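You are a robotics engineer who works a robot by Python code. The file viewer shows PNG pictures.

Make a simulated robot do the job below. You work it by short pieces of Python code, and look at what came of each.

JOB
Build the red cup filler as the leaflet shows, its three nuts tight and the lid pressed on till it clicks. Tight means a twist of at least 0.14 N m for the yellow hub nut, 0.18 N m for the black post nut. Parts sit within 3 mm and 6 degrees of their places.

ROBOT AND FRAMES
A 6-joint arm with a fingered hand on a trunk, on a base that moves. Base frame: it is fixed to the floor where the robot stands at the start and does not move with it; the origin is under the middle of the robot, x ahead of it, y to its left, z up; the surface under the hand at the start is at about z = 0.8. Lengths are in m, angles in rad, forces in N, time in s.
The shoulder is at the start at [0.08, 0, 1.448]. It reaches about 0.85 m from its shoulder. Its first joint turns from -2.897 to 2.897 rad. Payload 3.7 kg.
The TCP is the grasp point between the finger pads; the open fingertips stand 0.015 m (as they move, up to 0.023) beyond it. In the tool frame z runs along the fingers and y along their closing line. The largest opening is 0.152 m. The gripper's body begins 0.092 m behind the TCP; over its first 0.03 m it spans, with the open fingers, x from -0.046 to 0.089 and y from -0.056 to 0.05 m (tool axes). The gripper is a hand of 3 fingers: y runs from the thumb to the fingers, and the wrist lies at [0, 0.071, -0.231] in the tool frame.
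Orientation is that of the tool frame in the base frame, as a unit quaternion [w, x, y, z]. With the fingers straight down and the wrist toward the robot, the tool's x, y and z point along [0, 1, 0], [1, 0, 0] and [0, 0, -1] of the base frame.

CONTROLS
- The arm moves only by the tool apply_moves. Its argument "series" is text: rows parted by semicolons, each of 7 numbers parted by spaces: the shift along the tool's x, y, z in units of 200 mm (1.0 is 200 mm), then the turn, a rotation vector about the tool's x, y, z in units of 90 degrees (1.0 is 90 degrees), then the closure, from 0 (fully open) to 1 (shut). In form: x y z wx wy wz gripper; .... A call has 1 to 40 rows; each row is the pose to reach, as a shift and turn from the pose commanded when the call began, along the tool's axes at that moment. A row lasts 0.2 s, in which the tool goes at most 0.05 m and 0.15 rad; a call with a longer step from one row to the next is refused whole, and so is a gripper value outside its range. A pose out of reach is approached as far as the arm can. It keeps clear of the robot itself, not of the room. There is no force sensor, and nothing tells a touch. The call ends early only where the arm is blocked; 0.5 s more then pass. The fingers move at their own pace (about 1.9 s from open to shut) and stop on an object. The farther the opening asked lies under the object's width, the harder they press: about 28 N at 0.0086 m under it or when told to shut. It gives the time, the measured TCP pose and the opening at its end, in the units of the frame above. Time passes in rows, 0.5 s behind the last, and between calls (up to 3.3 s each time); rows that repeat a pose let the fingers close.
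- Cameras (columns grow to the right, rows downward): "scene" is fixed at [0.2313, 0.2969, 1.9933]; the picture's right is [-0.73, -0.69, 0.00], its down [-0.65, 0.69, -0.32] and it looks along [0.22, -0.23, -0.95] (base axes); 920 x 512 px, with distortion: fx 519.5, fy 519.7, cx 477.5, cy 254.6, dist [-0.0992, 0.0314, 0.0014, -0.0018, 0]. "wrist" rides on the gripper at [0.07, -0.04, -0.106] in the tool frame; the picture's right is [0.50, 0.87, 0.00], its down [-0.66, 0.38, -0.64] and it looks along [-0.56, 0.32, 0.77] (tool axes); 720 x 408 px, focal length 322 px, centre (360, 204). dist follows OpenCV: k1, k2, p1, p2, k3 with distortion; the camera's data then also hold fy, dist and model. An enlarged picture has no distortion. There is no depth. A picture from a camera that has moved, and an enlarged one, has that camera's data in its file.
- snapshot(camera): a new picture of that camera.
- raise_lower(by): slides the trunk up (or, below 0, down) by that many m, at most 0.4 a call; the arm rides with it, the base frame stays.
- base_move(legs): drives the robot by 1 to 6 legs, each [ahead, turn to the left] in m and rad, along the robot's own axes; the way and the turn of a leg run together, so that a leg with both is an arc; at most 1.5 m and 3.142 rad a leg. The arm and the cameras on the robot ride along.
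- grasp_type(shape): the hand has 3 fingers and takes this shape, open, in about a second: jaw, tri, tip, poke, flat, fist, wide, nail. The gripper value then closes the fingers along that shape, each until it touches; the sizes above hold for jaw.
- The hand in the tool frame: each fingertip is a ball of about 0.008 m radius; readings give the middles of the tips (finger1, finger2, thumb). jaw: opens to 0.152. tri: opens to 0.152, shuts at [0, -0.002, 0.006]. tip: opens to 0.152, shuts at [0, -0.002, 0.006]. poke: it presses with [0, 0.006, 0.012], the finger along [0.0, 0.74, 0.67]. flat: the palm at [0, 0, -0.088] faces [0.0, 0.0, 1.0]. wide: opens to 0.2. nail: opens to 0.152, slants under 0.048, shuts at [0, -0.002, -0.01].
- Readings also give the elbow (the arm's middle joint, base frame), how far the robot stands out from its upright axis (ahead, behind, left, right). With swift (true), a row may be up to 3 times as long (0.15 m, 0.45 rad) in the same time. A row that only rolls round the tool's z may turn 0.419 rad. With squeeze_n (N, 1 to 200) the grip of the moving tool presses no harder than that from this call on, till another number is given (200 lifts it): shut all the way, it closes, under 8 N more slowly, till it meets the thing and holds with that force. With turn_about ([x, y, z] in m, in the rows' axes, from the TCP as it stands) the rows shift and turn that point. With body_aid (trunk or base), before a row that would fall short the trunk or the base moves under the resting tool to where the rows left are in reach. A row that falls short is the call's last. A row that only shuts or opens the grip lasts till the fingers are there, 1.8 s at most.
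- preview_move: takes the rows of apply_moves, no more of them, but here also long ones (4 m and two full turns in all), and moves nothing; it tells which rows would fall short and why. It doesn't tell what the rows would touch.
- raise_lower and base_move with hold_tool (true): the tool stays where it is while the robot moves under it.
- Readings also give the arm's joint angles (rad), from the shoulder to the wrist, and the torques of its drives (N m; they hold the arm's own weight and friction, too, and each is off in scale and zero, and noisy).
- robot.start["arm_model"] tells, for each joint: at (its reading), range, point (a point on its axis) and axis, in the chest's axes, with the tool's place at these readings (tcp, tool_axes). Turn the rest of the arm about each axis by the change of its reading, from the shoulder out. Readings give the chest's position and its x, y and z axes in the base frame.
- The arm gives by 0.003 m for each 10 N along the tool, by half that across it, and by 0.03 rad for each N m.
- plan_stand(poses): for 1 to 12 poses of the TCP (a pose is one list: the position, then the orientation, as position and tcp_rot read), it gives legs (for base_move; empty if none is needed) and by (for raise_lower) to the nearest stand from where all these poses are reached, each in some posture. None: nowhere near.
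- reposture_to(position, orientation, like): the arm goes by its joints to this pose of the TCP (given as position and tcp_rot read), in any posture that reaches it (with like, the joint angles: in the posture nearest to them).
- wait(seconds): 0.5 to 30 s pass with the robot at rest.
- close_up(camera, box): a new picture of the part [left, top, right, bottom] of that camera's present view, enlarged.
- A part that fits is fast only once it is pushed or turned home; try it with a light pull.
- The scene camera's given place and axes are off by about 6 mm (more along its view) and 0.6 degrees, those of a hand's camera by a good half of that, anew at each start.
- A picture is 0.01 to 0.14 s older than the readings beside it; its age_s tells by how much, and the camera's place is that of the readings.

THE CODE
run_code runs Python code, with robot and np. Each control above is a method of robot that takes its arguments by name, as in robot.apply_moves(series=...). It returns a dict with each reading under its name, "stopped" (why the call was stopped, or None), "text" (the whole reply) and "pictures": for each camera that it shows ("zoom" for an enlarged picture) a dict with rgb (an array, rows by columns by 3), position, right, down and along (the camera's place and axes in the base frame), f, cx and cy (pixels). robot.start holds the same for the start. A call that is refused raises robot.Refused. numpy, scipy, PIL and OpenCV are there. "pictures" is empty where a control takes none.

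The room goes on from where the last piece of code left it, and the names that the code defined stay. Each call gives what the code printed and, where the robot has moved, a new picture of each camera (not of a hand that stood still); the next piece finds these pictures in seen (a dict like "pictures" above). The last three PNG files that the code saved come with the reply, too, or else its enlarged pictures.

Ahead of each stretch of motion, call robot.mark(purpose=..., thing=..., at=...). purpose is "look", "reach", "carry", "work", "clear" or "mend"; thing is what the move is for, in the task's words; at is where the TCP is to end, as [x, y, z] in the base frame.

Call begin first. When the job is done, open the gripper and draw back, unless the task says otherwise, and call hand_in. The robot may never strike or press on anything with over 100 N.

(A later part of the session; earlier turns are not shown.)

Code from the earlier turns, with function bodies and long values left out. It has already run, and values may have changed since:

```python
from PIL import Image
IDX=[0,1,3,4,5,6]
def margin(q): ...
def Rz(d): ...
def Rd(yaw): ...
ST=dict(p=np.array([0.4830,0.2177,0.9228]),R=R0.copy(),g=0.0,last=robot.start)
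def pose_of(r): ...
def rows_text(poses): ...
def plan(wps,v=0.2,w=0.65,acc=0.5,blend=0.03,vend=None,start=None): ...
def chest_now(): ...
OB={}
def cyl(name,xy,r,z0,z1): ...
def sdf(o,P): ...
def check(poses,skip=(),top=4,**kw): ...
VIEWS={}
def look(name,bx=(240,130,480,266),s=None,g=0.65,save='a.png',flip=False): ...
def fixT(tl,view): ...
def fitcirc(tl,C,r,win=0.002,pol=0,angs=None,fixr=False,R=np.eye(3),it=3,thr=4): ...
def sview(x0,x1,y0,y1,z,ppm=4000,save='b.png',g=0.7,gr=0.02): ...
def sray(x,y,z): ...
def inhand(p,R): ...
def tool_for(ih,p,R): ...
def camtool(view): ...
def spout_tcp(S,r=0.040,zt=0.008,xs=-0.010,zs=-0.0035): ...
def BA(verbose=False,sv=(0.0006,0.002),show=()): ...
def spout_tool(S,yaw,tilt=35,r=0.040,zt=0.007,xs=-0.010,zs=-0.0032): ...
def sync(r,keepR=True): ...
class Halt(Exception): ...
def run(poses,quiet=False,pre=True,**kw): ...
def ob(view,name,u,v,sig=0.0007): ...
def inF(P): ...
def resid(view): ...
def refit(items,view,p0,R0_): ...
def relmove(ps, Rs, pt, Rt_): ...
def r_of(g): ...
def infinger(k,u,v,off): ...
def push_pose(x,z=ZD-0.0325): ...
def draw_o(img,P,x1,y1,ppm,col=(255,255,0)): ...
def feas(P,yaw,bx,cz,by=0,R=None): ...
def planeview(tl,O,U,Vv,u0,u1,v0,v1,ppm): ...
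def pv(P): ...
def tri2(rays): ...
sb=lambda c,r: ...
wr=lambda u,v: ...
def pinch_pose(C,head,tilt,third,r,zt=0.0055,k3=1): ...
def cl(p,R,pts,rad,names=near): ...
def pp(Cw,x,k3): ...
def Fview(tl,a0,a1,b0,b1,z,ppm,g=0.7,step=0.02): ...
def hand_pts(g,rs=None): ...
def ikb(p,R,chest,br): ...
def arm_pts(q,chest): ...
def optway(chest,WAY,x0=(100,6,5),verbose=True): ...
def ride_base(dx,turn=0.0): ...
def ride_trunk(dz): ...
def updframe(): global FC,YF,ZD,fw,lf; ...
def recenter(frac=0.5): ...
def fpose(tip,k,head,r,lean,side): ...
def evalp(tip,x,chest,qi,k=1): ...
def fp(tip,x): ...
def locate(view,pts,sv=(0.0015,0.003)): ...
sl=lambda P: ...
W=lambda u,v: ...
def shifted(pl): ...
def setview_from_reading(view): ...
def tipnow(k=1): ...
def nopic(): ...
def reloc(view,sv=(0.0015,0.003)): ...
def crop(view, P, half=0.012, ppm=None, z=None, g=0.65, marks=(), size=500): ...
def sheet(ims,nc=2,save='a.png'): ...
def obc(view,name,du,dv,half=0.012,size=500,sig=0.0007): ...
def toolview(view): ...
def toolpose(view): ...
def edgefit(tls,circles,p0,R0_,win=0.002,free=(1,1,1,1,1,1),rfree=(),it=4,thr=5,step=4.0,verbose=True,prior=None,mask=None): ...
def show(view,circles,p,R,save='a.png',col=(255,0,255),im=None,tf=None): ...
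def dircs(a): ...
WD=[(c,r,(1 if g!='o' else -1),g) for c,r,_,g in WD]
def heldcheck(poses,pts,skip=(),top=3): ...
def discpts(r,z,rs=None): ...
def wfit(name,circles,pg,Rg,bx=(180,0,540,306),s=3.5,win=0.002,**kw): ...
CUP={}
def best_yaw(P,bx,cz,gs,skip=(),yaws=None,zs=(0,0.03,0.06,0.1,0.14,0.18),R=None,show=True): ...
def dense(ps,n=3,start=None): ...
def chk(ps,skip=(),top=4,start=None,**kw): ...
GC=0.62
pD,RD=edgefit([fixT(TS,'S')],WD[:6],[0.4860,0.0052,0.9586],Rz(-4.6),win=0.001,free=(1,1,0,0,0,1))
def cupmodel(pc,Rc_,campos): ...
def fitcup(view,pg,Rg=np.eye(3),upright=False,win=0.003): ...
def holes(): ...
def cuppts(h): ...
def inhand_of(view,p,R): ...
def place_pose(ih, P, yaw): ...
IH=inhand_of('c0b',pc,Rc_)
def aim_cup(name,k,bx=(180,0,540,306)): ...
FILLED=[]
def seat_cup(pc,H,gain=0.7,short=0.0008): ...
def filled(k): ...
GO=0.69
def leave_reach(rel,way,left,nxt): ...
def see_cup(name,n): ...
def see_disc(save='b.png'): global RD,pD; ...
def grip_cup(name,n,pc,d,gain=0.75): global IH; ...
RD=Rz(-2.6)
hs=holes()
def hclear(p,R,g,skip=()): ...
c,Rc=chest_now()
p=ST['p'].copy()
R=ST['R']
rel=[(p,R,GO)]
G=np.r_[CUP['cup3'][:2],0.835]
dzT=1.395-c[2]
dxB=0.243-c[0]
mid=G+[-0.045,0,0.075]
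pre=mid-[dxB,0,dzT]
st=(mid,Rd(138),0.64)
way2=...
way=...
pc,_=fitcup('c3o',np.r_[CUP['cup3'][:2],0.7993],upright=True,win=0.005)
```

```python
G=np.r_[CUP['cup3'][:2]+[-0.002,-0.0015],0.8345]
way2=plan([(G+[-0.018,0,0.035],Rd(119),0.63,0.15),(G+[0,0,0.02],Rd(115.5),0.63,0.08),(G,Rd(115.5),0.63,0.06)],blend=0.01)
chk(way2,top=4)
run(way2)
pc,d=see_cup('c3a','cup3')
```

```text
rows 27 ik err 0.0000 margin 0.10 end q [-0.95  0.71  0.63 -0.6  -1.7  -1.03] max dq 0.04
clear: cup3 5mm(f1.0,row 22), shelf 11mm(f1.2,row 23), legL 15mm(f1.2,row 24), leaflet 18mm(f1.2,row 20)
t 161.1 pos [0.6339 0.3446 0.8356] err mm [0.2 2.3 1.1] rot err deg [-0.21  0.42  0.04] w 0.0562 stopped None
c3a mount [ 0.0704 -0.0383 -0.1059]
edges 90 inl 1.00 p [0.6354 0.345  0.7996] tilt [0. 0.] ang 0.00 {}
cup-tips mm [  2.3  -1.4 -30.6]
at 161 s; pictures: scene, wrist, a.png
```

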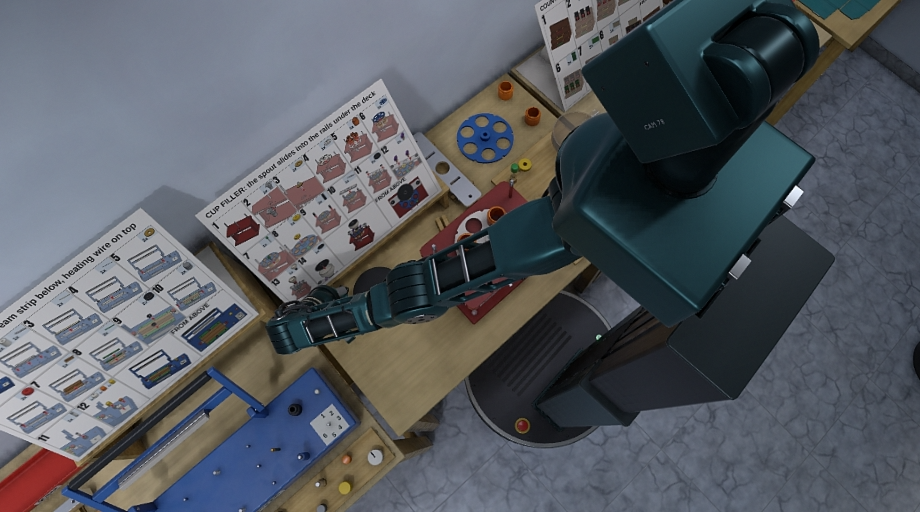

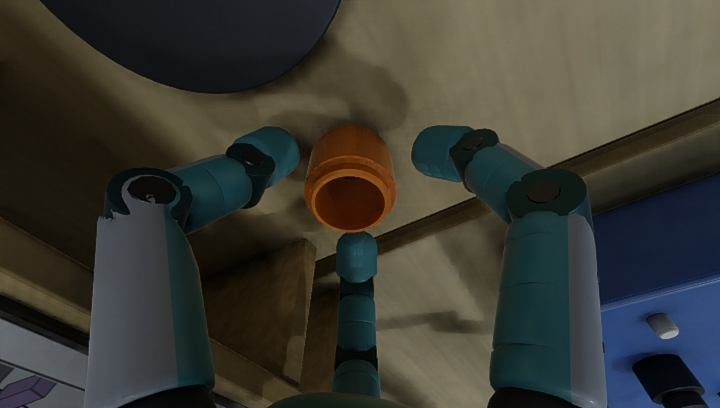

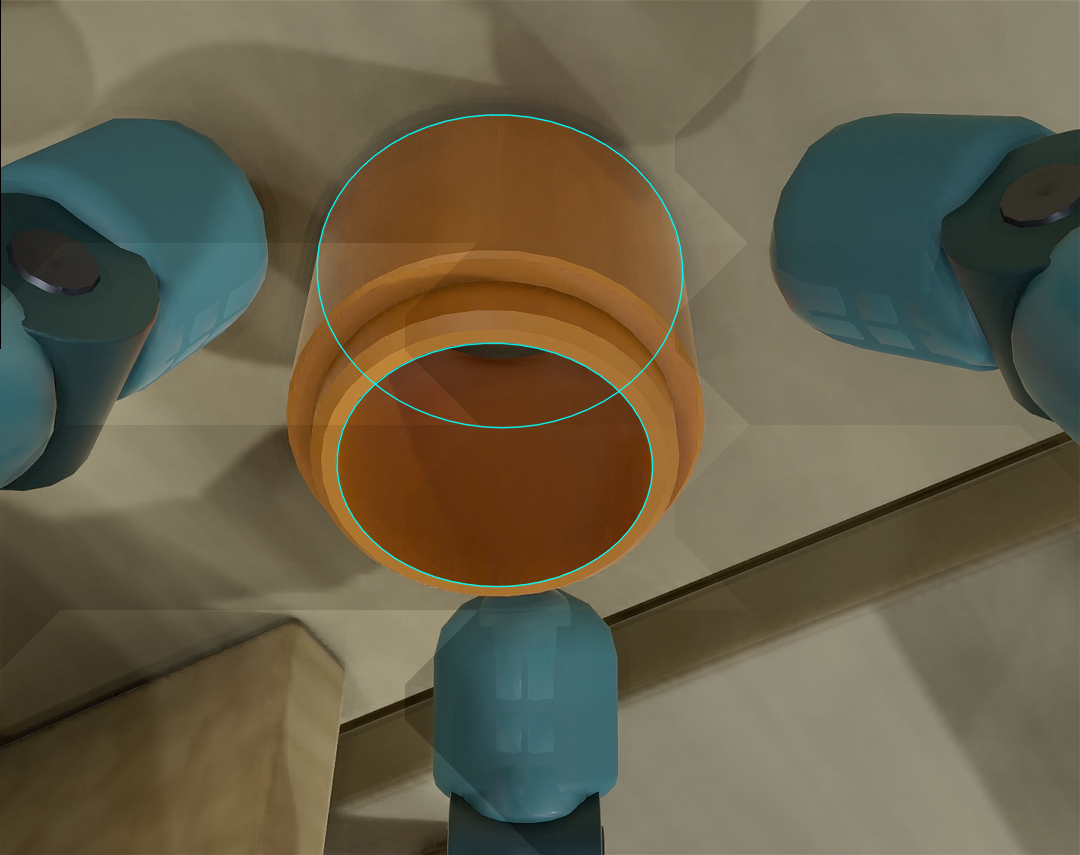

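```python
def grip_cup(name,n,pc,d,gain=0.65,dz=0.0):
    global IH
    pg=ST['p']+np.r_[d[:2]*gain,dz]; Rg=ST['R']
    r=run([(pg,Rg,0.66),(pg,Rg,1.0)],squeeze_n=12); print(r['fingertips'])
    look(name,(240,100,480,290),s=4.5,save=None); pc,Rc_=fitcup(name,pc); IH=inhand_of(name,pc,Rc_); print('in hand',(IH[0]*1000).round(1),np.degrees(IH[1][:2,2]).round(1)); OB.pop(n)
    show(name,[(np.array([0,0,z]),r_) for z,r_ in((0.04,0.0149),(0.0066,0.0205))],pc,Rc_,col=(0,255,255))
grip_cup('c3b','cup3',pc,d,dz=-0.0015)
p=ST['p'].copy()
ps=plan([(p+[-0.004,0,0.02],None,1.0,0.1),(p+[-0.022,-0.01,0.045],Rd(122),1.0,0.15),(p+[-0.035,-0.04,0.085],Rd(143),1.0)],v=0.2,blend=0.012)
chk(ps,skip=('table',),top=4); heldcheck(ps,cuppts(IH[0][2]),skip=('table',),top=3)
```

```text
t 162.5 pos [0.6358 0.3435 0.8333] err mm [0.6 2.1 0.3] rot err deg [-0.1   0.45  0.04] w 0.0373 stopped None
[[0.0216, 0.013, 0.0062], [-0.0224, 0.0132, 0.0057], [-0.0005, -0.0283, 0.0063]]
c3b mount [ 0.0686 -0.0388 -0.1048]
edges 131 inl 1.00 p [0.6375 0.3444 0.8385] tilt [-0.34 -0.72] ang -0.00 {}
in hand [-0.3 -0.5 34.4] [ 0.9 -0.6]
rows 21 ik err 0.0000 margin 0.09 end q [-0.98  0.37  1.57 -0.74 -1.89 -1.77] max dq 0.09
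clear: shelf 16mm(f1.2,row 0), legL 20mm(f1.2,row 0), leaflet 24mm(f1.2,row 1), lid 40mm(f2.0,row 0)
held: lid 29mm(row 0), shelf 49mm(row 1), legL 53mm(row 0)
at 163 s; pictures: scene, wrist, a.png
```

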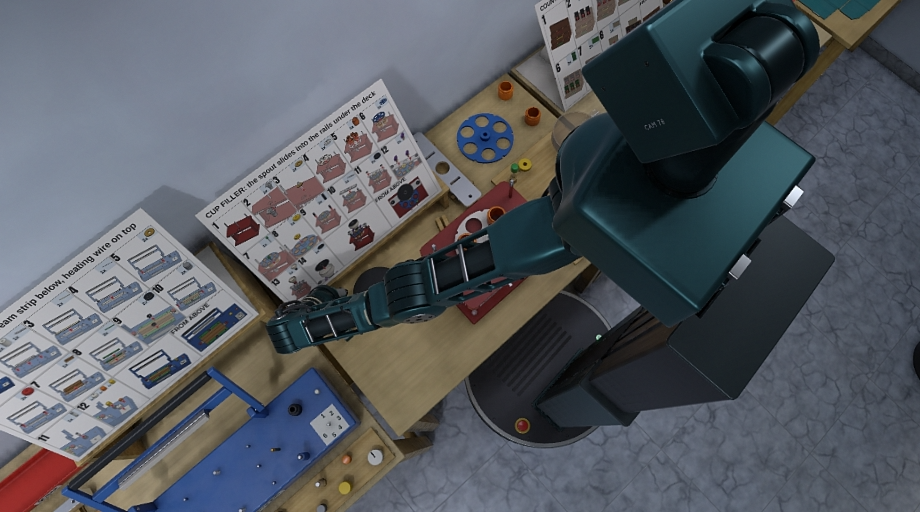

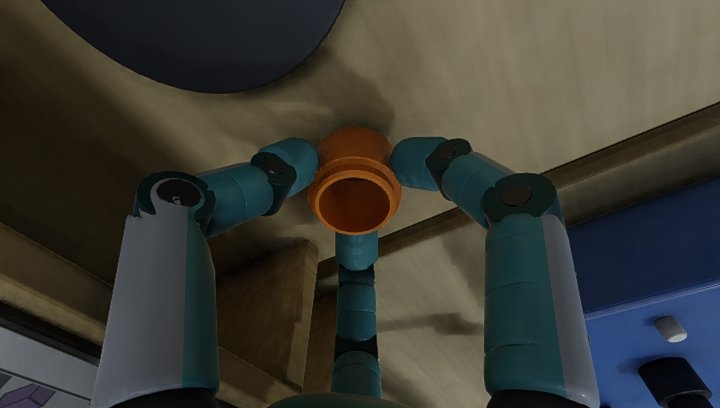

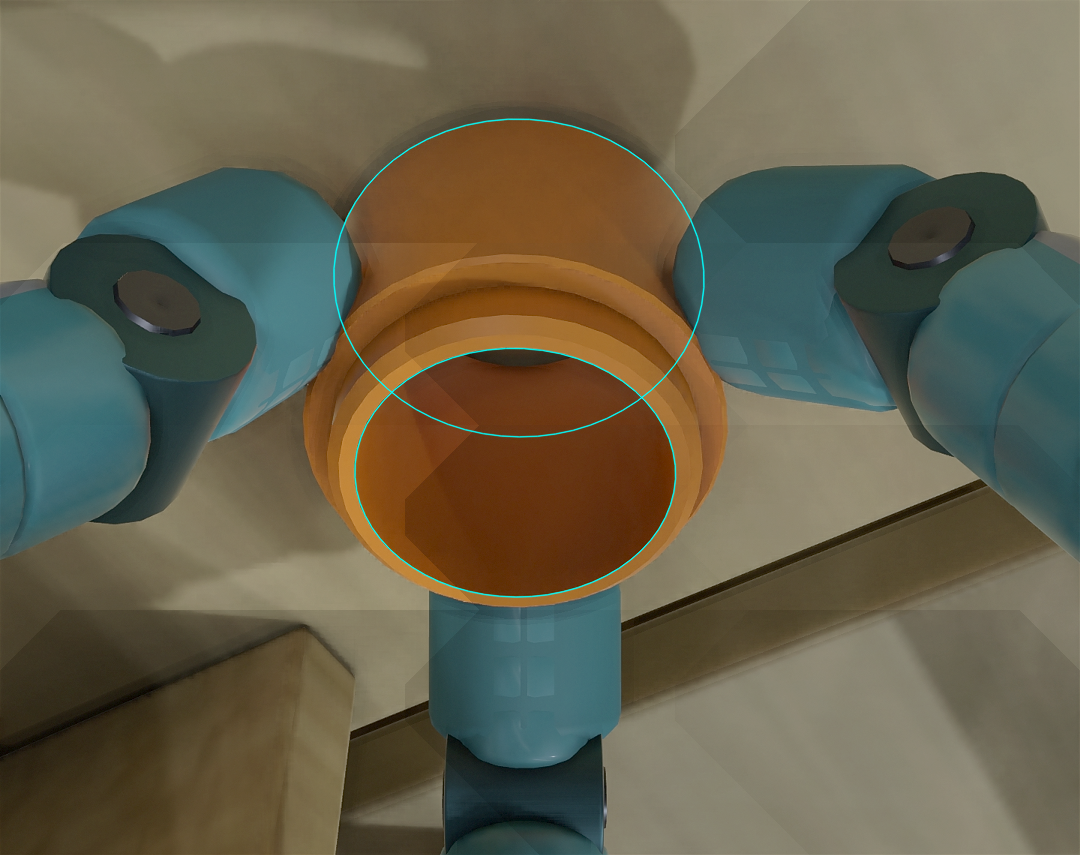

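```python
H=holes()[2]
robot.mark(purpose='carry',thing='orange cup 4',at=[float(v) for v in H+[0,0,0.029]])
run(ps); ride_trunk(0.08); ride_base(-0.17)
look('c3m',(240,100,480,290),s=4.5,save=None); pt,Rt_=toolpose('c3m'); pc,Rc_=fitcup('c3m',pt+Rt_@IH[0],Rt_@IH[1]); IH=inhand_of('c3m',pc,Rc_); print('in hand',(IH[0]*1000).round(1),np.degrees(IH[1][:2,2]).round(1))
see_disc(); H=holes()[2]; ang=np.degrees(np.arctan2(RD[1,0],RD[0,0]))
pp_,Rp=place_pose(IH,H+[0,0,0.014],ang+141.5); p=ST['p'].copy()
ps=plan([(np.array([0.448,0.15,1.05]),Rd(146),1.0),(pp_+[0,0,0.045],Rp,1.0),(pp_,Rp,1.0,0.1)],v=0.22,blend=0.02)
chk([(a,b,0.735) for a,b,_ in ps],top=6,start=(p,ST['R'],0.735)); heldcheck(ps,cuppts(IH[0][2]),top=4)
```

```text
t 164.5 pos [0.604  0.3061 0.9186] err mm [3.8 4.7 0.6] rot err deg [ 0.05  0.41 -0.02] w 0.0374 stopped None
t 166.1 pos [0.6035 0.306  0.9984] err mm [3.3 4.6 0.1] rot err deg [ 0.05  0.41 -0.18] w 0.0374 stopped None
chest [0.2365 0.0011 1.474 ]
t 168.1 pos [0.4399 0.3045 0.9996] err mm [2.9 4.4 2. ] rot err deg [ 0.05  0.18 -0.28] w 0.0377 stopped None
chest [0.0726 0.0004 1.4732] [0.0723, -0.0002, 0.003]
c3m mount [ 0.0686 -0.0385 -0.1037]
edges 128 inl 0.98 p [0.4404 0.3067 1.004 ] tilt [ 0.35 -0.81] ang 27.23 {}
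in hand [-0.4 -0.3 34.1] [ 0.4 -0.7]
edges 270 inl 0.99 p [0.4856 0.0058 0.9586] tilt [0. 0.] ang -2.69 {}
 cup 1 [-0.3 -0.5] 14.86 1.0
 cup 3 [0.2 0.2] 14.87 1.0
 cup 5 [-0.2  0.4] 14.87 1.0
rows 33 ik err 0.0000 margin 0.08 end q [-0.37 -0.01  2.12 -0.63 -1.71 -2.27] max dq 0.05
clear: postC 6mm(f2.1,row 32), ct1 11mm(f2.0,row 32), ct3 11mm(f0.0,row 32), c1 12mm(f2.0,row 32), c3 12mm(f0.0,row 32), whub 15mm(f2.0,row 32)
held: c3 9mm(row 10), c1 10mm(row 10), ct3 12mm(row 9), ct1 13mm(row 9)
at 168 s; pictures: scene, wrist, b.png
```

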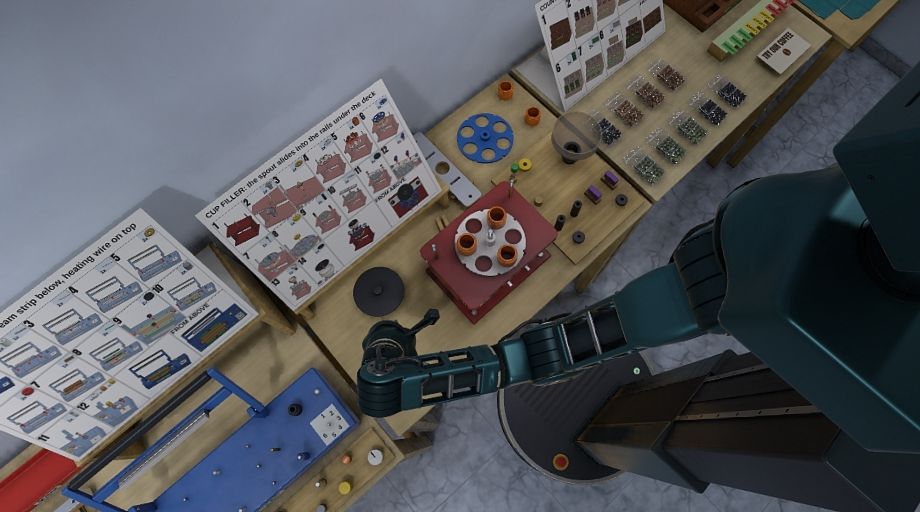

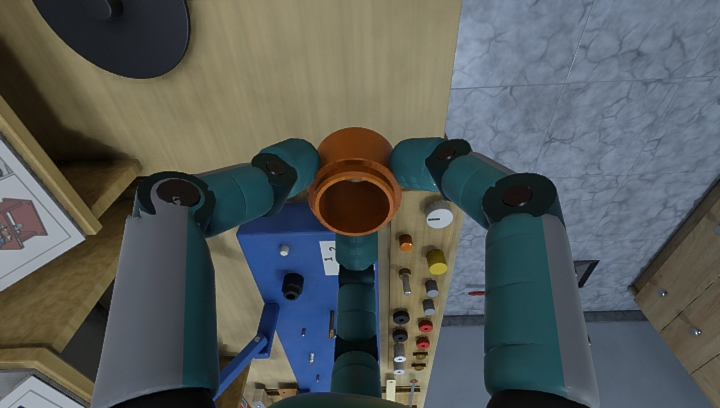

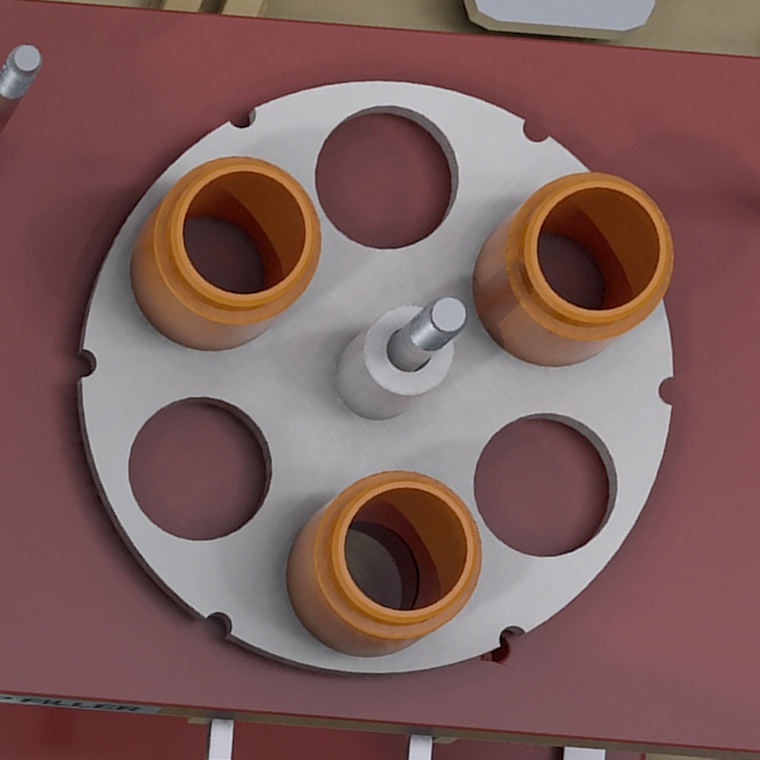

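```python
COFF={}
def see_disc(save='b.png'):
    global pD,RD
    TS,img=sview(0.39,0.58,-0.09,0.10,0.9586,ppm=4000,save=None,gr=0); tl=fixT(TS,'S')
    fr=[c for i,c in enumerate(WD[:6]) if i not in FILLED]+[(np.r_[0.05*dircs(60*k)[:2]+COFF[k],0.034],0.0149,1,'c') for k in COFF]
    pD,RD=edgefit([tl],fr,pD,RD,win=0.001,free=(1,1,0,0,0,1),it=5)
    for k in FILLED:
        H=holes()[k]; C,r,f_,sd=fitcirc(tl,H+[0,0,0.034],0.0149,win=0.002,pol=1); print(' cup',k,((C-H)*1000).round(1)[:2],round(r*1000,2),f_)
        if f_>0.6: COFF[k]=(RD.T@(C-H))[:2]
        cyl('c%d'%k,H[:2],0.0205,0.9586,0.9866); cyl('ct%d'%k,H[:2],0.0175,0.9866,0.9926)
    if save: Image.fromarray(img).save(save)
    return tl
see_disc(None)
def aim_cup(name,k,bx=(180,0,540,306)):
    look(name,bx,s=3.5,save=None); pt,Rt_=toolpose(name); tl=fixT(VIEWS[name]['tl'],name)
    pc,Rc_=fitcup(name,pt+Rt_@IH[0],Rt_@IH[1])
    free_=[c for i,c in enumerate(WD[:6]) if i not in FILLED]+[WD[6]]+[(np.r_[0.05*dircs(60*j)[:2]+COFF[j],0.034],0.0149,1,'c') for j in COFF]
    pw,Rw=edgefit([tl],free_,pD,RD,win=0.003,free=(1,1,1,0,0,1),it=5)
    H=pw+Rw@(0.05*dircs(60*k)); im=show(name,free_,pw,Rw,save=None); show(name,[(np.array([0,0,z]),r_) for z,r_ in((0.04,0.0149),(0.0066,0.0205),(0,0.0164))],pc,Rc_,col=(0,255,255),im=im)
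    print('cup bottom - hole mm',((pc-H)*1000).round(1),'cup tilt',np.degrees(Rc_[:2,2]).round(1),'view off',((pw-pD)*1000).round(1))
    return pc,Rc_,H
r=run(ps)
pc,Rc_,H=aim_cup('c3c',2,bx=(120,0,500,306))
```

```text
edges 270 inl 0.99 p [0.4856 0.0058 0.9586] tilt [0. 0.] ang -2.69 {}
 cup 1 [-0.3 -0.5] 14.86 1.0
 cup 3 [0.2 0.2] 14.87 1.0
 cup 5 [-0.2  0.4] 14.86 1.0
t 170.8 pos [0.4646 0.055  1.0083] err mm [2.6 4.4 1.6] rot err deg [-0.01  0.38 -0.29] w 0.0377 stopped None
c3c mount [ 0.0727 -0.0406 -0.106 ]
edges 128 inl 0.98 p [0.4643 0.0529 1.015 ] tilt [0.27 0.1 ] ang 23.11 {}
edges 365 inl 0.95 p [0.4854 0.0049 0.9587] tilt [0. 0.] ang -2.82 {}
cup bottom - hole mm [ 1.5  3.4 16.2] cup tilt [0.3 0.1] view off [-0.2 -0.9  0.1]
at 171 s; pictures: scene, wrist, a.png
```

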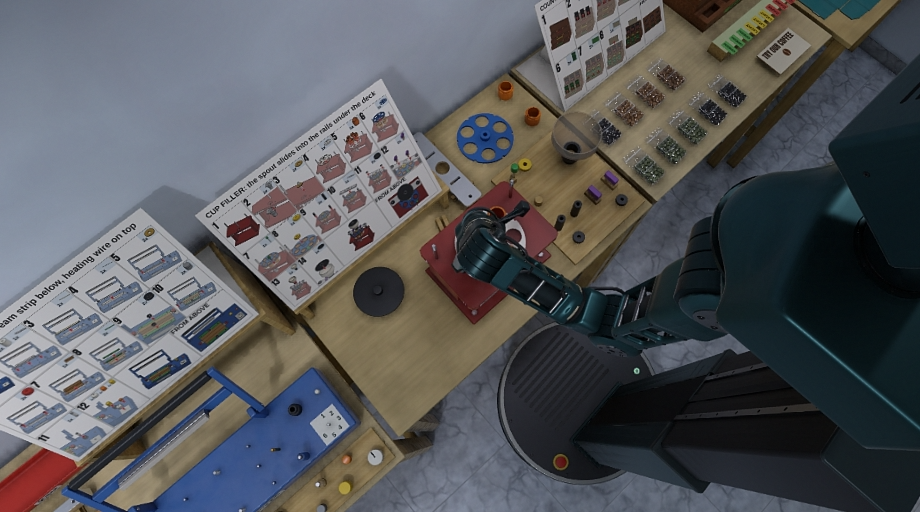

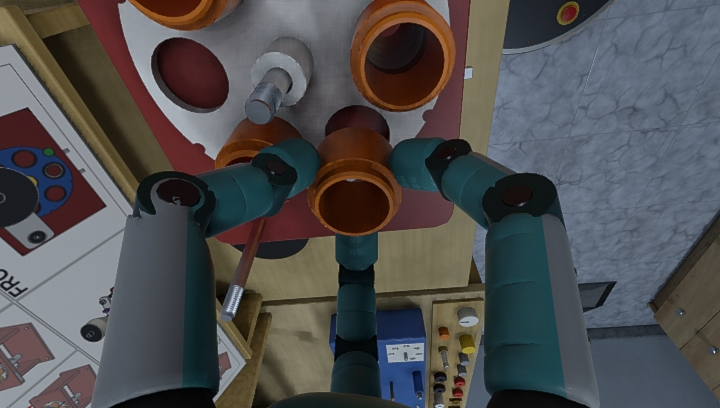

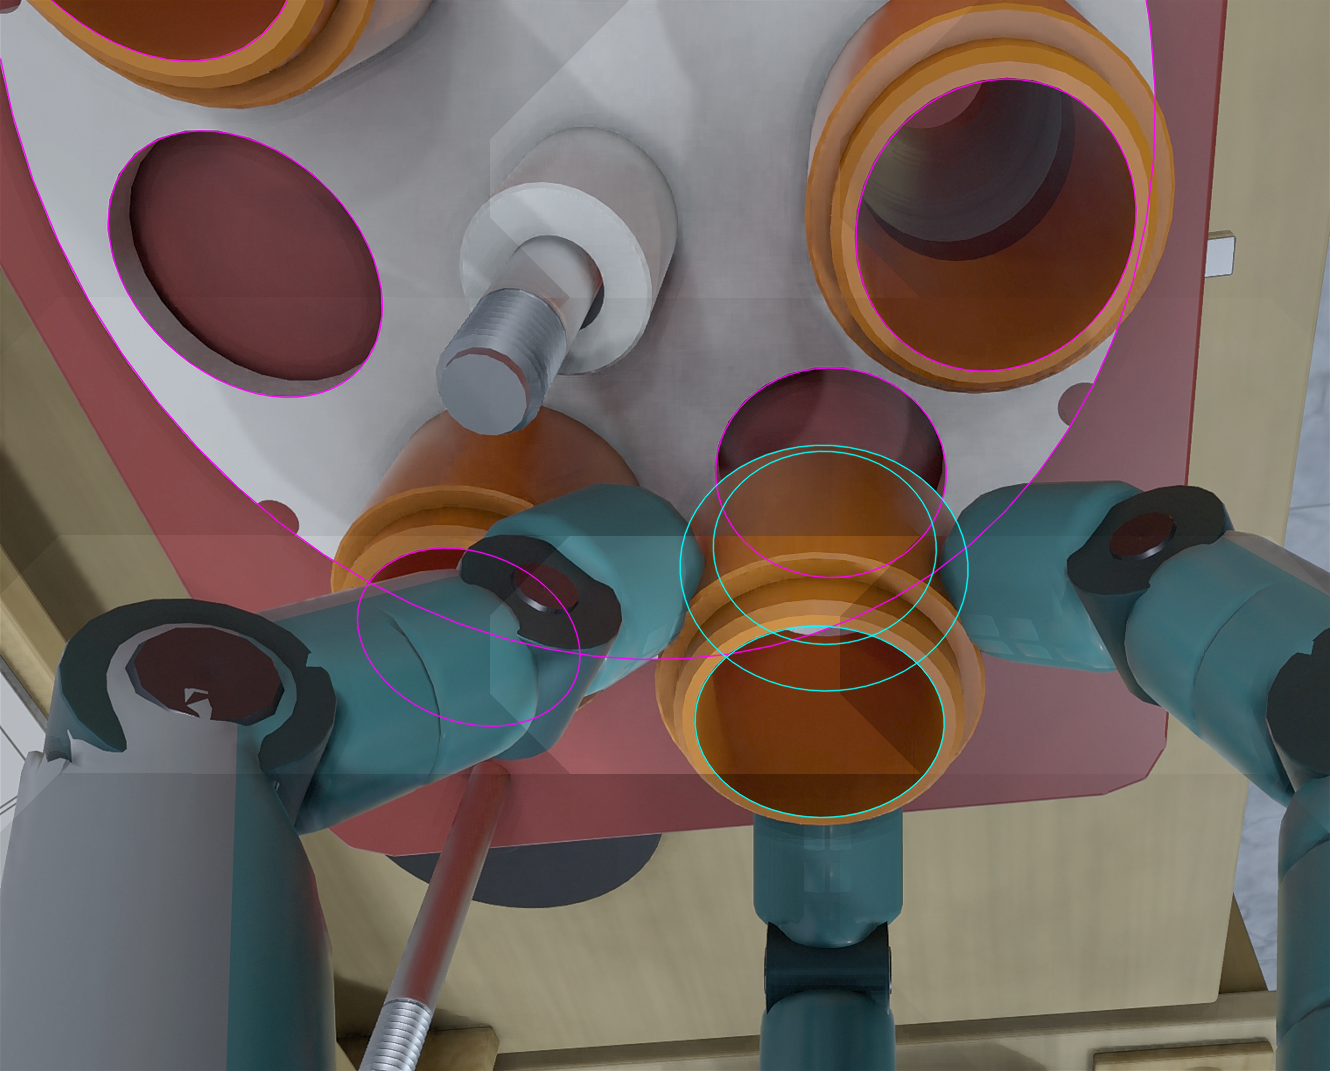

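```python
d=H-pc; ST['p']=ST['p']+[0.002,0.003,0.001]   # my own bookkeeping of the commanded pose after the drive; no motion
p=ST['p'].copy(); dxy=np.r_[d[:2]*0.85,0]
ps=plan([(p+dxy+[0,0,-0.004],None,1.0),(p+dxy+[0,0,d[2]+0.004],None,1.0)],v=0.025,blend=0.003); r=run(ps)
pc,Rc_,H=aim_cup('c3d',2,bx=(120,0,500,306))
```

```text
t 171.9 pos [0.4634 0.0509 0.995 ] err mm [ 0.7  0.2 -0.5] rot err deg [ 0.04  0.27 -0.29] w 0.0377 stopped None
c3d mount [ 0.0698 -0.0405 -0.1061]
edges 131 inl 0.99 p [0.4646 0.0509 1.0017] tilt [0.27 0.14] ang 23.22 {}
edges 356 inl 0.93 p [0.4863 0.006  0.9585] tilt [0. 0.] ang -2.73 {}
cup bottom - hole mm [1.  0.3 3.3] cup tilt [0.3 0.1] view off [ 0.7  0.3 -0.1]
at 172 s; pictures: scene, wrist, a.png
```

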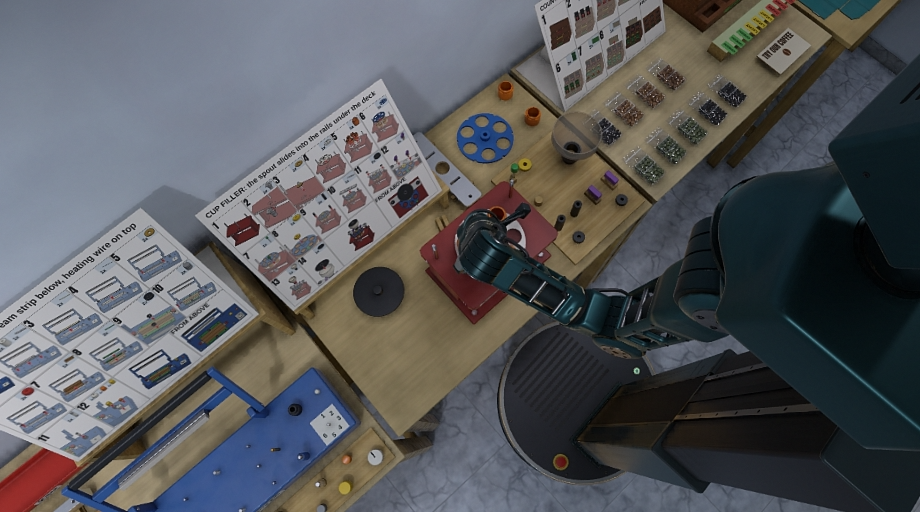

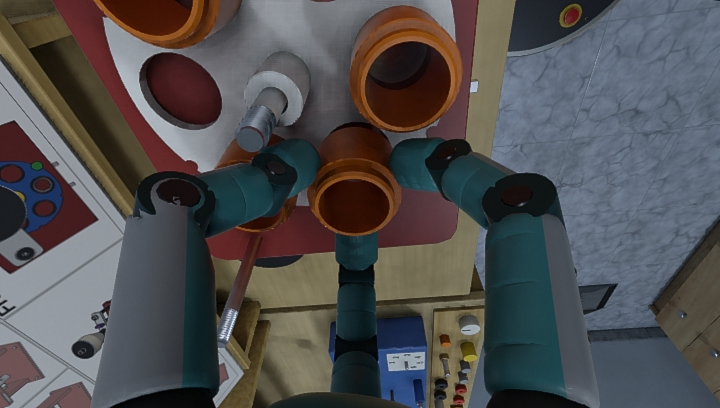

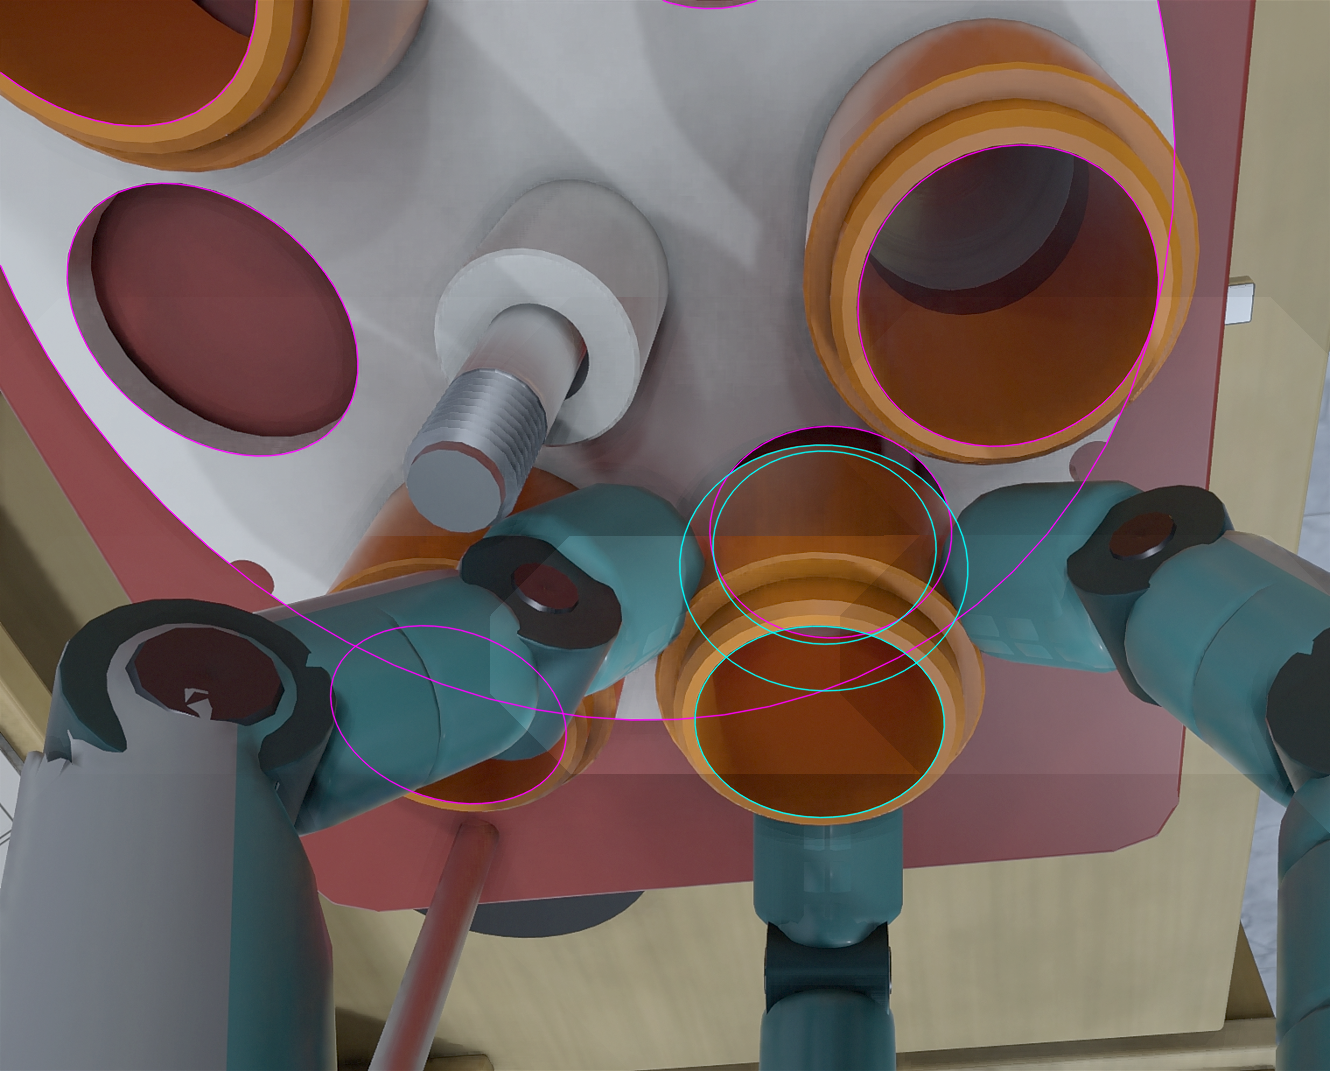

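```python
seat_cup(pc,H,gain=0.6,short=0.0015)
pc,Rc_,H=aim_cup('c3e',2,bx=(120,0,500,306))
c,Rc=chest_now()
for n in ('cup4','cup5'):
  for bx,cz in ((0.19,1.39),(0.24,1.39),(0.24,1.32),(0.255,1.34)):
    o=best_yaw(np.r_[CUP[n][:2],0.834],bx,cz,(0.62,),skip=(n,'table'),zs=(0,0.05,0.1),yaws=np.arange(70,151,10),show=False)
    print(n,bx,cz,' | '.join('%d %.0f %s %.2f'%(y,d*1000,n_,m) for y,d,n_,m in o))
```

```text
t 173.0 pos [0.4623 0.0523 0.9887] err mm [0.1 1.8 1. ] rot err deg [-0.02  0.12 -0.29] w 0.0377 stopped None
3 [-1.4, 6.84, 1.19, 3.0, -0.61, 0.25, 0.15]
c3e mount [ 0.0698 -0.0405 -0.1039]
edges 130 inl 0.94 p [0.4637 0.0523 0.9932] tilt [0.05 0.27] ang 23.12 {}
edges 342 inl 0.89 p [0.4864 0.0066 0.958 ] tilt [0. 0.] ang -3.31 {}
cup bottom - hole mm [-0.3  0.9 -4.8] cup tilt [0.  0.3] view off [ 0.8  0.8 -0.6]
cup4 0.19 1.39 80 3 hopper:cam 0.33 | 90 18 hopper:cam 0.57 | 100 17 hopper:f0.2 0.62 | 110 15 hopper:f0.2 0.43 | 120 16 hopper:f0.2 0.24
cup4 0.24 1.39 70 -9 hopper:cam 0.42 | 80 3 hopper:cam 0.50 | 90 18 hopper:cam 0.57 | 100 17 hopper:f0.2 0.52 | 110 15 hopper:f0.2 0.33 | 120 16 hopper:f0.2 0.14
cup4 0.24 1.32 70 -9 hopper:cam 0.24 | 80 2 postR:forearm 0.32 | 90 1 postR:forearm 0.38 | 100 4 postR:forearm 0.42 | 110 9 postR:forearm 0.26 | 120 15 postR:forearm 0.10
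cup4 0.255 1.34 70 -9 hopper:cam 0.28 | 80 3 hopper:cam 0.35 | 90 2 postR:forearm 0.42 | 100 3 postR:forearm 0.42 | 110 7 postR:forearm 0.26 | 120 12 postR:forearm 0.09
cup5 0.19 1.39 
cup5 0.24 1.39 
cup5 0.24 1.32 100 7 wall:f1.2 0.49 | 110 14 wall:palm 0.46 | 120 13 wall:palm 0.27 | 130 8 wall:f2.2 0.08
cup5 0.255 1.34 100 7 wall:f1.2 0.54 | 110 14 wall:palm 0.45 | 120 13 wall:palm 0.26 | 130 8 wall:f2.2 0.06
at 173 s; pictures: scene, wrist, a.png
```

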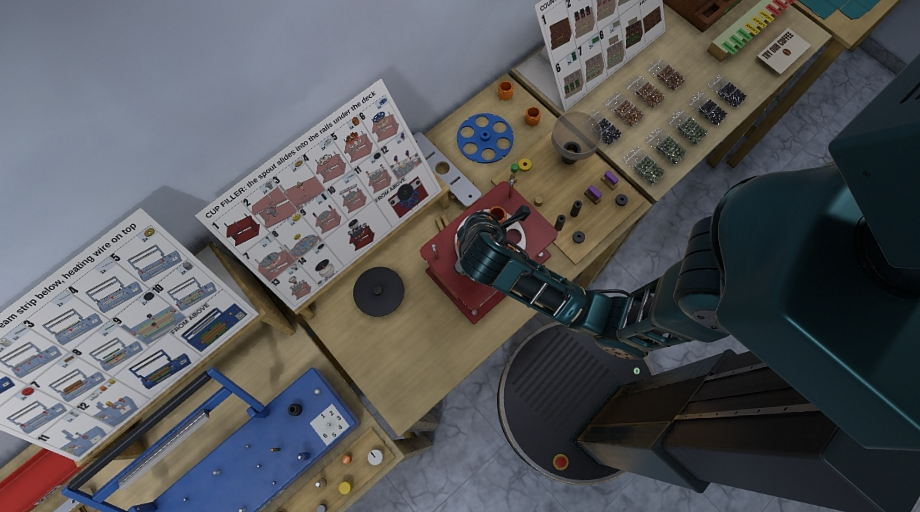

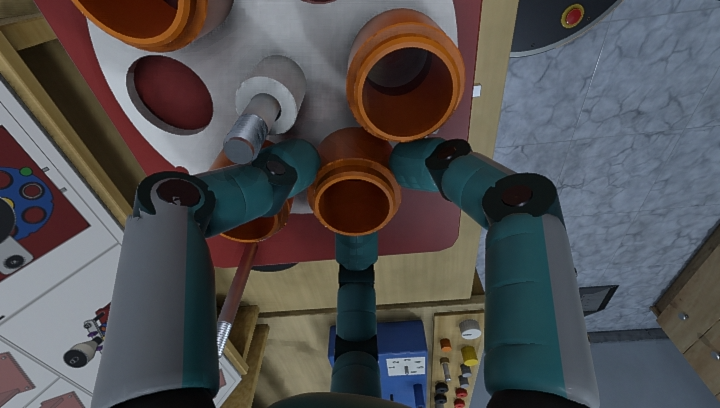

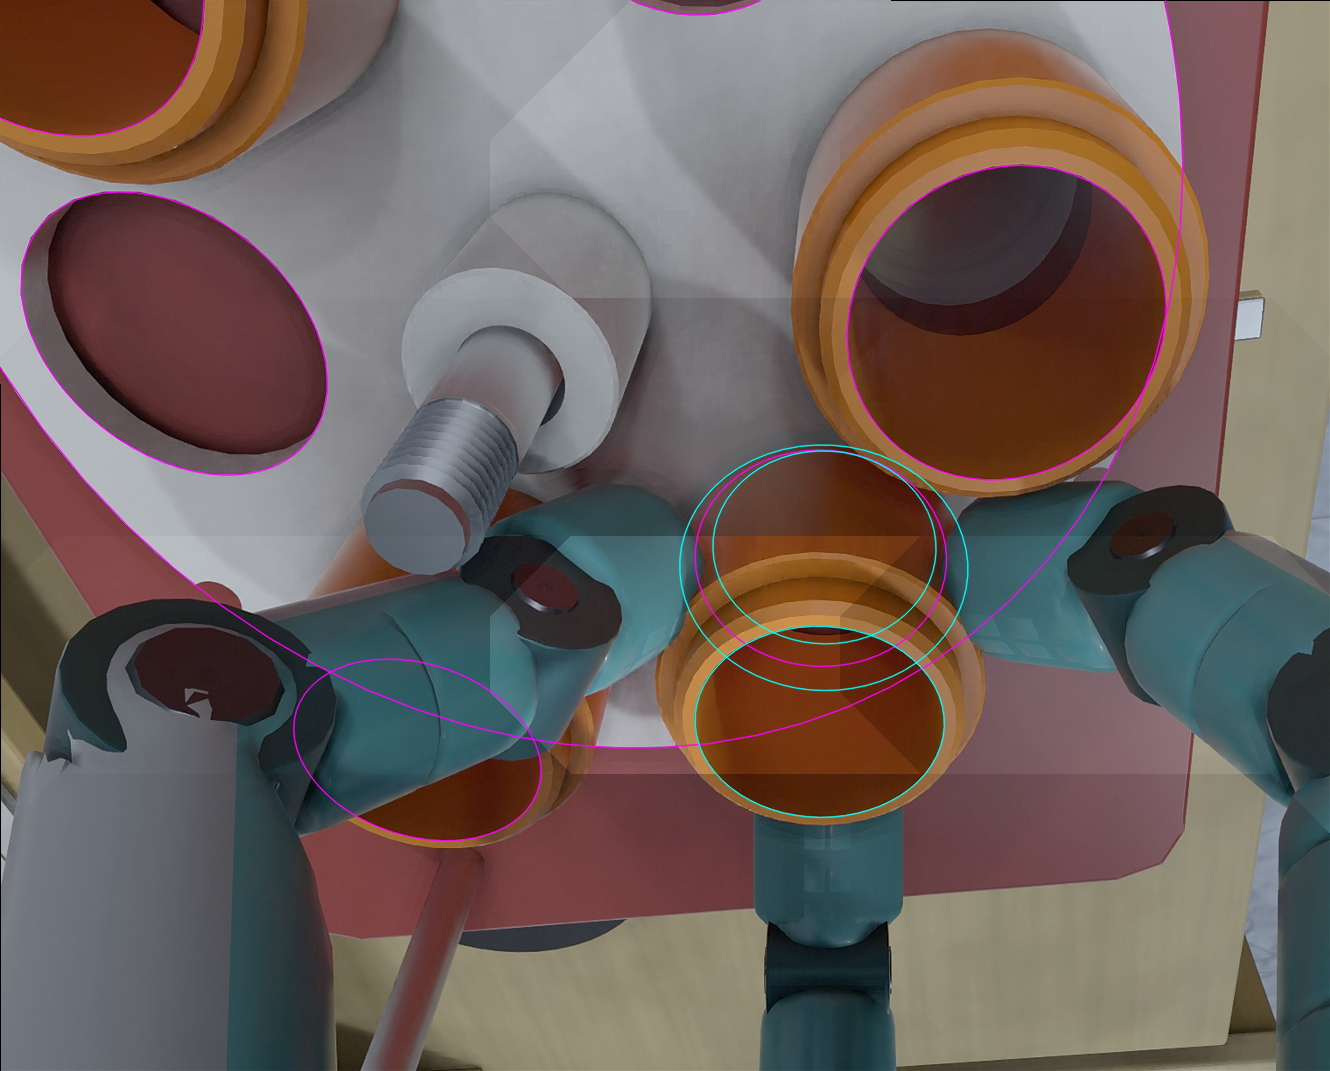

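```python
filled(2)
_rb=ride_base
def ride_base(dx,turn=0.0):
    e0=pose_of(ST['last'])[0]-ST['p']; r=_rb(dx,turn); e1=pose_of(r)[0]-ST['p']; ST['p']=ST['p']+0.5*(e1-e0); return r
c,Rc=chest_now(); GT=0.705
p=ST['p'].copy(); R=ST['R']; rel=[(p,R,GT)]
G=np.r_[CUP['cup4'][:2],0.834]; dzT=1.39-c[2]; dxB=0.205-c[0]
mid=G+[-0.0,0.01,0.14]; pre=mid-[dxB,0,dzT]; print(pre)
way=plan([(np.r_[p[:2],1.02],None,GT,0.12),(np.r_[p[:2],1.058],None,GT),(np.array([0.50,-0.15,1.065]),Rd(125),0.66),(pre,Rd(108),GC)],v=0.25,start=rel[-1],blend=0.015)
chk(way,skip=('wdisc','c2','ct2'),top=6,start=rel[-1]); print(len(way)); print(robot.preview_move(series=rows_text(way))['text'][:100])
for t in (0.5,1):
    st=(pre+[dxB*t,0,0],Rd(108),GC); check([st],dxy=(dxB*t,0))
st=(mid,Rd(108),GC)
way2=plan([(G+[0,0,0.03],Rd(105),GC),(G,Rd(105),GC,0.07)],start=st,blend=0.01)
chk(way2,top=6,start=st,dz=dzT,dxy=(dxB,0))
print(OB['wall'][:3])
nopic()
```

```text
[ 0.544  -0.3531  1.0572]
rows 39 ik err 0.0000 margin 0.14 end q [ 0.66  0.58  1.44 -0.37 -1.42 -2.6 ] max dq 0.06
clear: c3 3mm(f0.0,row 0), postC 3mm(f2.1,row 0), c1 3mm(f2.0,row 0), whub 4mm(f2.0,row 0), ct3 5mm(f0.0,row 0), ct1 5mm(f2.0,row 0)
13
every row is in reach
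fingertips at the last pose, as now bent (base frame): [[0.519, -0.346, 1.052]
rows 1 ik err 0.0000 margin 0.40 end q [ 0.66  0.58  1.44 -0.37 -1.42 -2.6 ] max dq 0.00
clear: hopper 93mm(f0.0,row 0), postR 172mm(forearm,row 0), wall 187mm(f1.2,row 0), postC 194mm(forearm,row 0)
rows 1 ik err 0.0000 margin 0.40 end q [ 0.66  0.58  1.44 -0.37 -1.42 -2.6 ] max dq 0.00
clear: hopper 105mm(f0.0,row 0), wall 121mm(f1.2,row 0), postR 141mm(forearm,row 0), postC 177mm(forearm,row 0)
rows 21 ik err 0.0000 margin 0.41 end q [ 0.67  0.59  0.88 -0.5  -0.94 -2.32] max dq 0.05
clear: cup4 8mm(f1.0,row 18), hopper 16mm(f0.2,row 8), table 21mm(f0.0,row 20), tray 21mm(f0.0,row 20), bdisc 28mm(f1.0,row 20), cup5 54mm(f1.1,row 20)
('b', array([ 0.8846, -0.0258,  1.2   ]), array([0.012, 1.   , 0.6  ]))
at 173 s; pictures: scene, wrist, x.png
```

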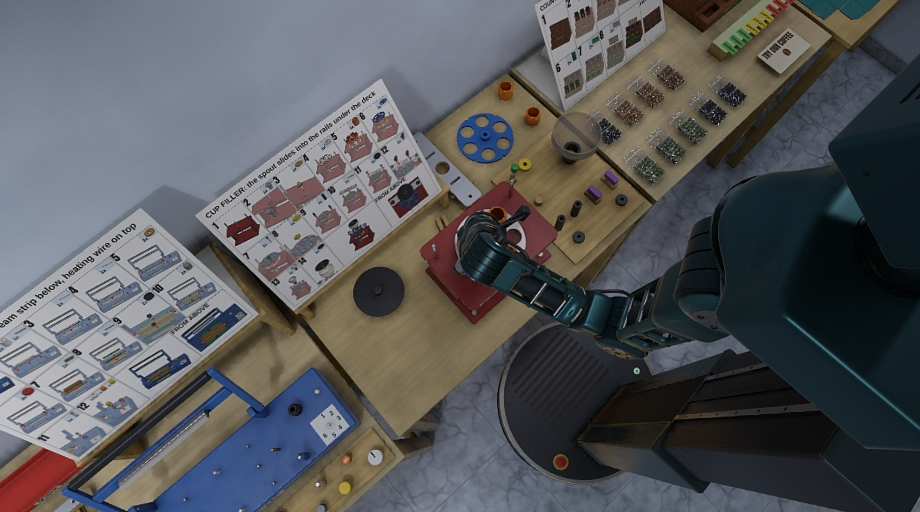

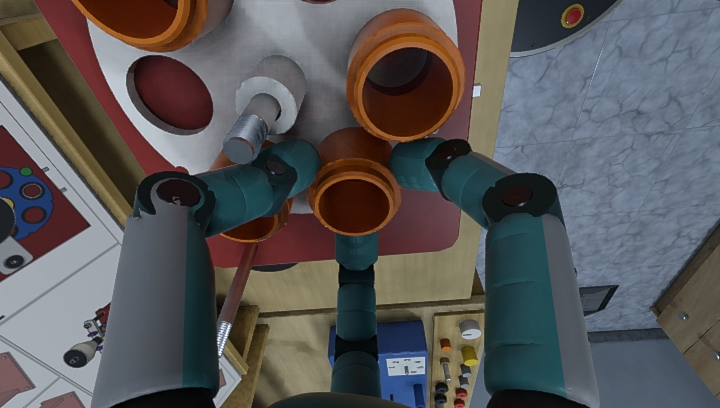

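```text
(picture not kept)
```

```python
robot.mark(purpose='clear',thing='orange cup 4',at=[float(v) for v in p+[0,0,0.07]])
run(rel)
robot.mark(purpose='reach',thing='orange cup 5',at=[float(v) for v in G])
run(way)
look('h1',(0,0,720,408),s=2,save='a.png')
see_disc();
```

```text
t 174.3 pos [0.4623 0.0523 0.9887] err mm [0.1 1.8 1. ] rot err deg [-0.02  0.12 -0.29] w 0.0447 stopped None
t 177.4 pos [ 0.5436 -0.3538  1.0534] err mm [-0.4 -0.7 -3.8] rot err deg [ 0.    0.   -0.28] w 0.058 stopped None
h1 mount [ 0.0707 -0.0405 -0.1064]
edges 450 inl 1.00 p [0.4857 0.0057 0.9586] tilt [0. 0.] ang -3.21 {}
 cup 1 [-0.3 -0.5] 14.84 1.0
 cup 3 [0.2 0.2] 14.89 1.0
 cup 5 [-0.2  0.4] 14.87 1.0
 cup 2 [-0.3  0.7] 14.87 1.0
at 177 s; pictures: scene, wrist, a.png, b.png
```

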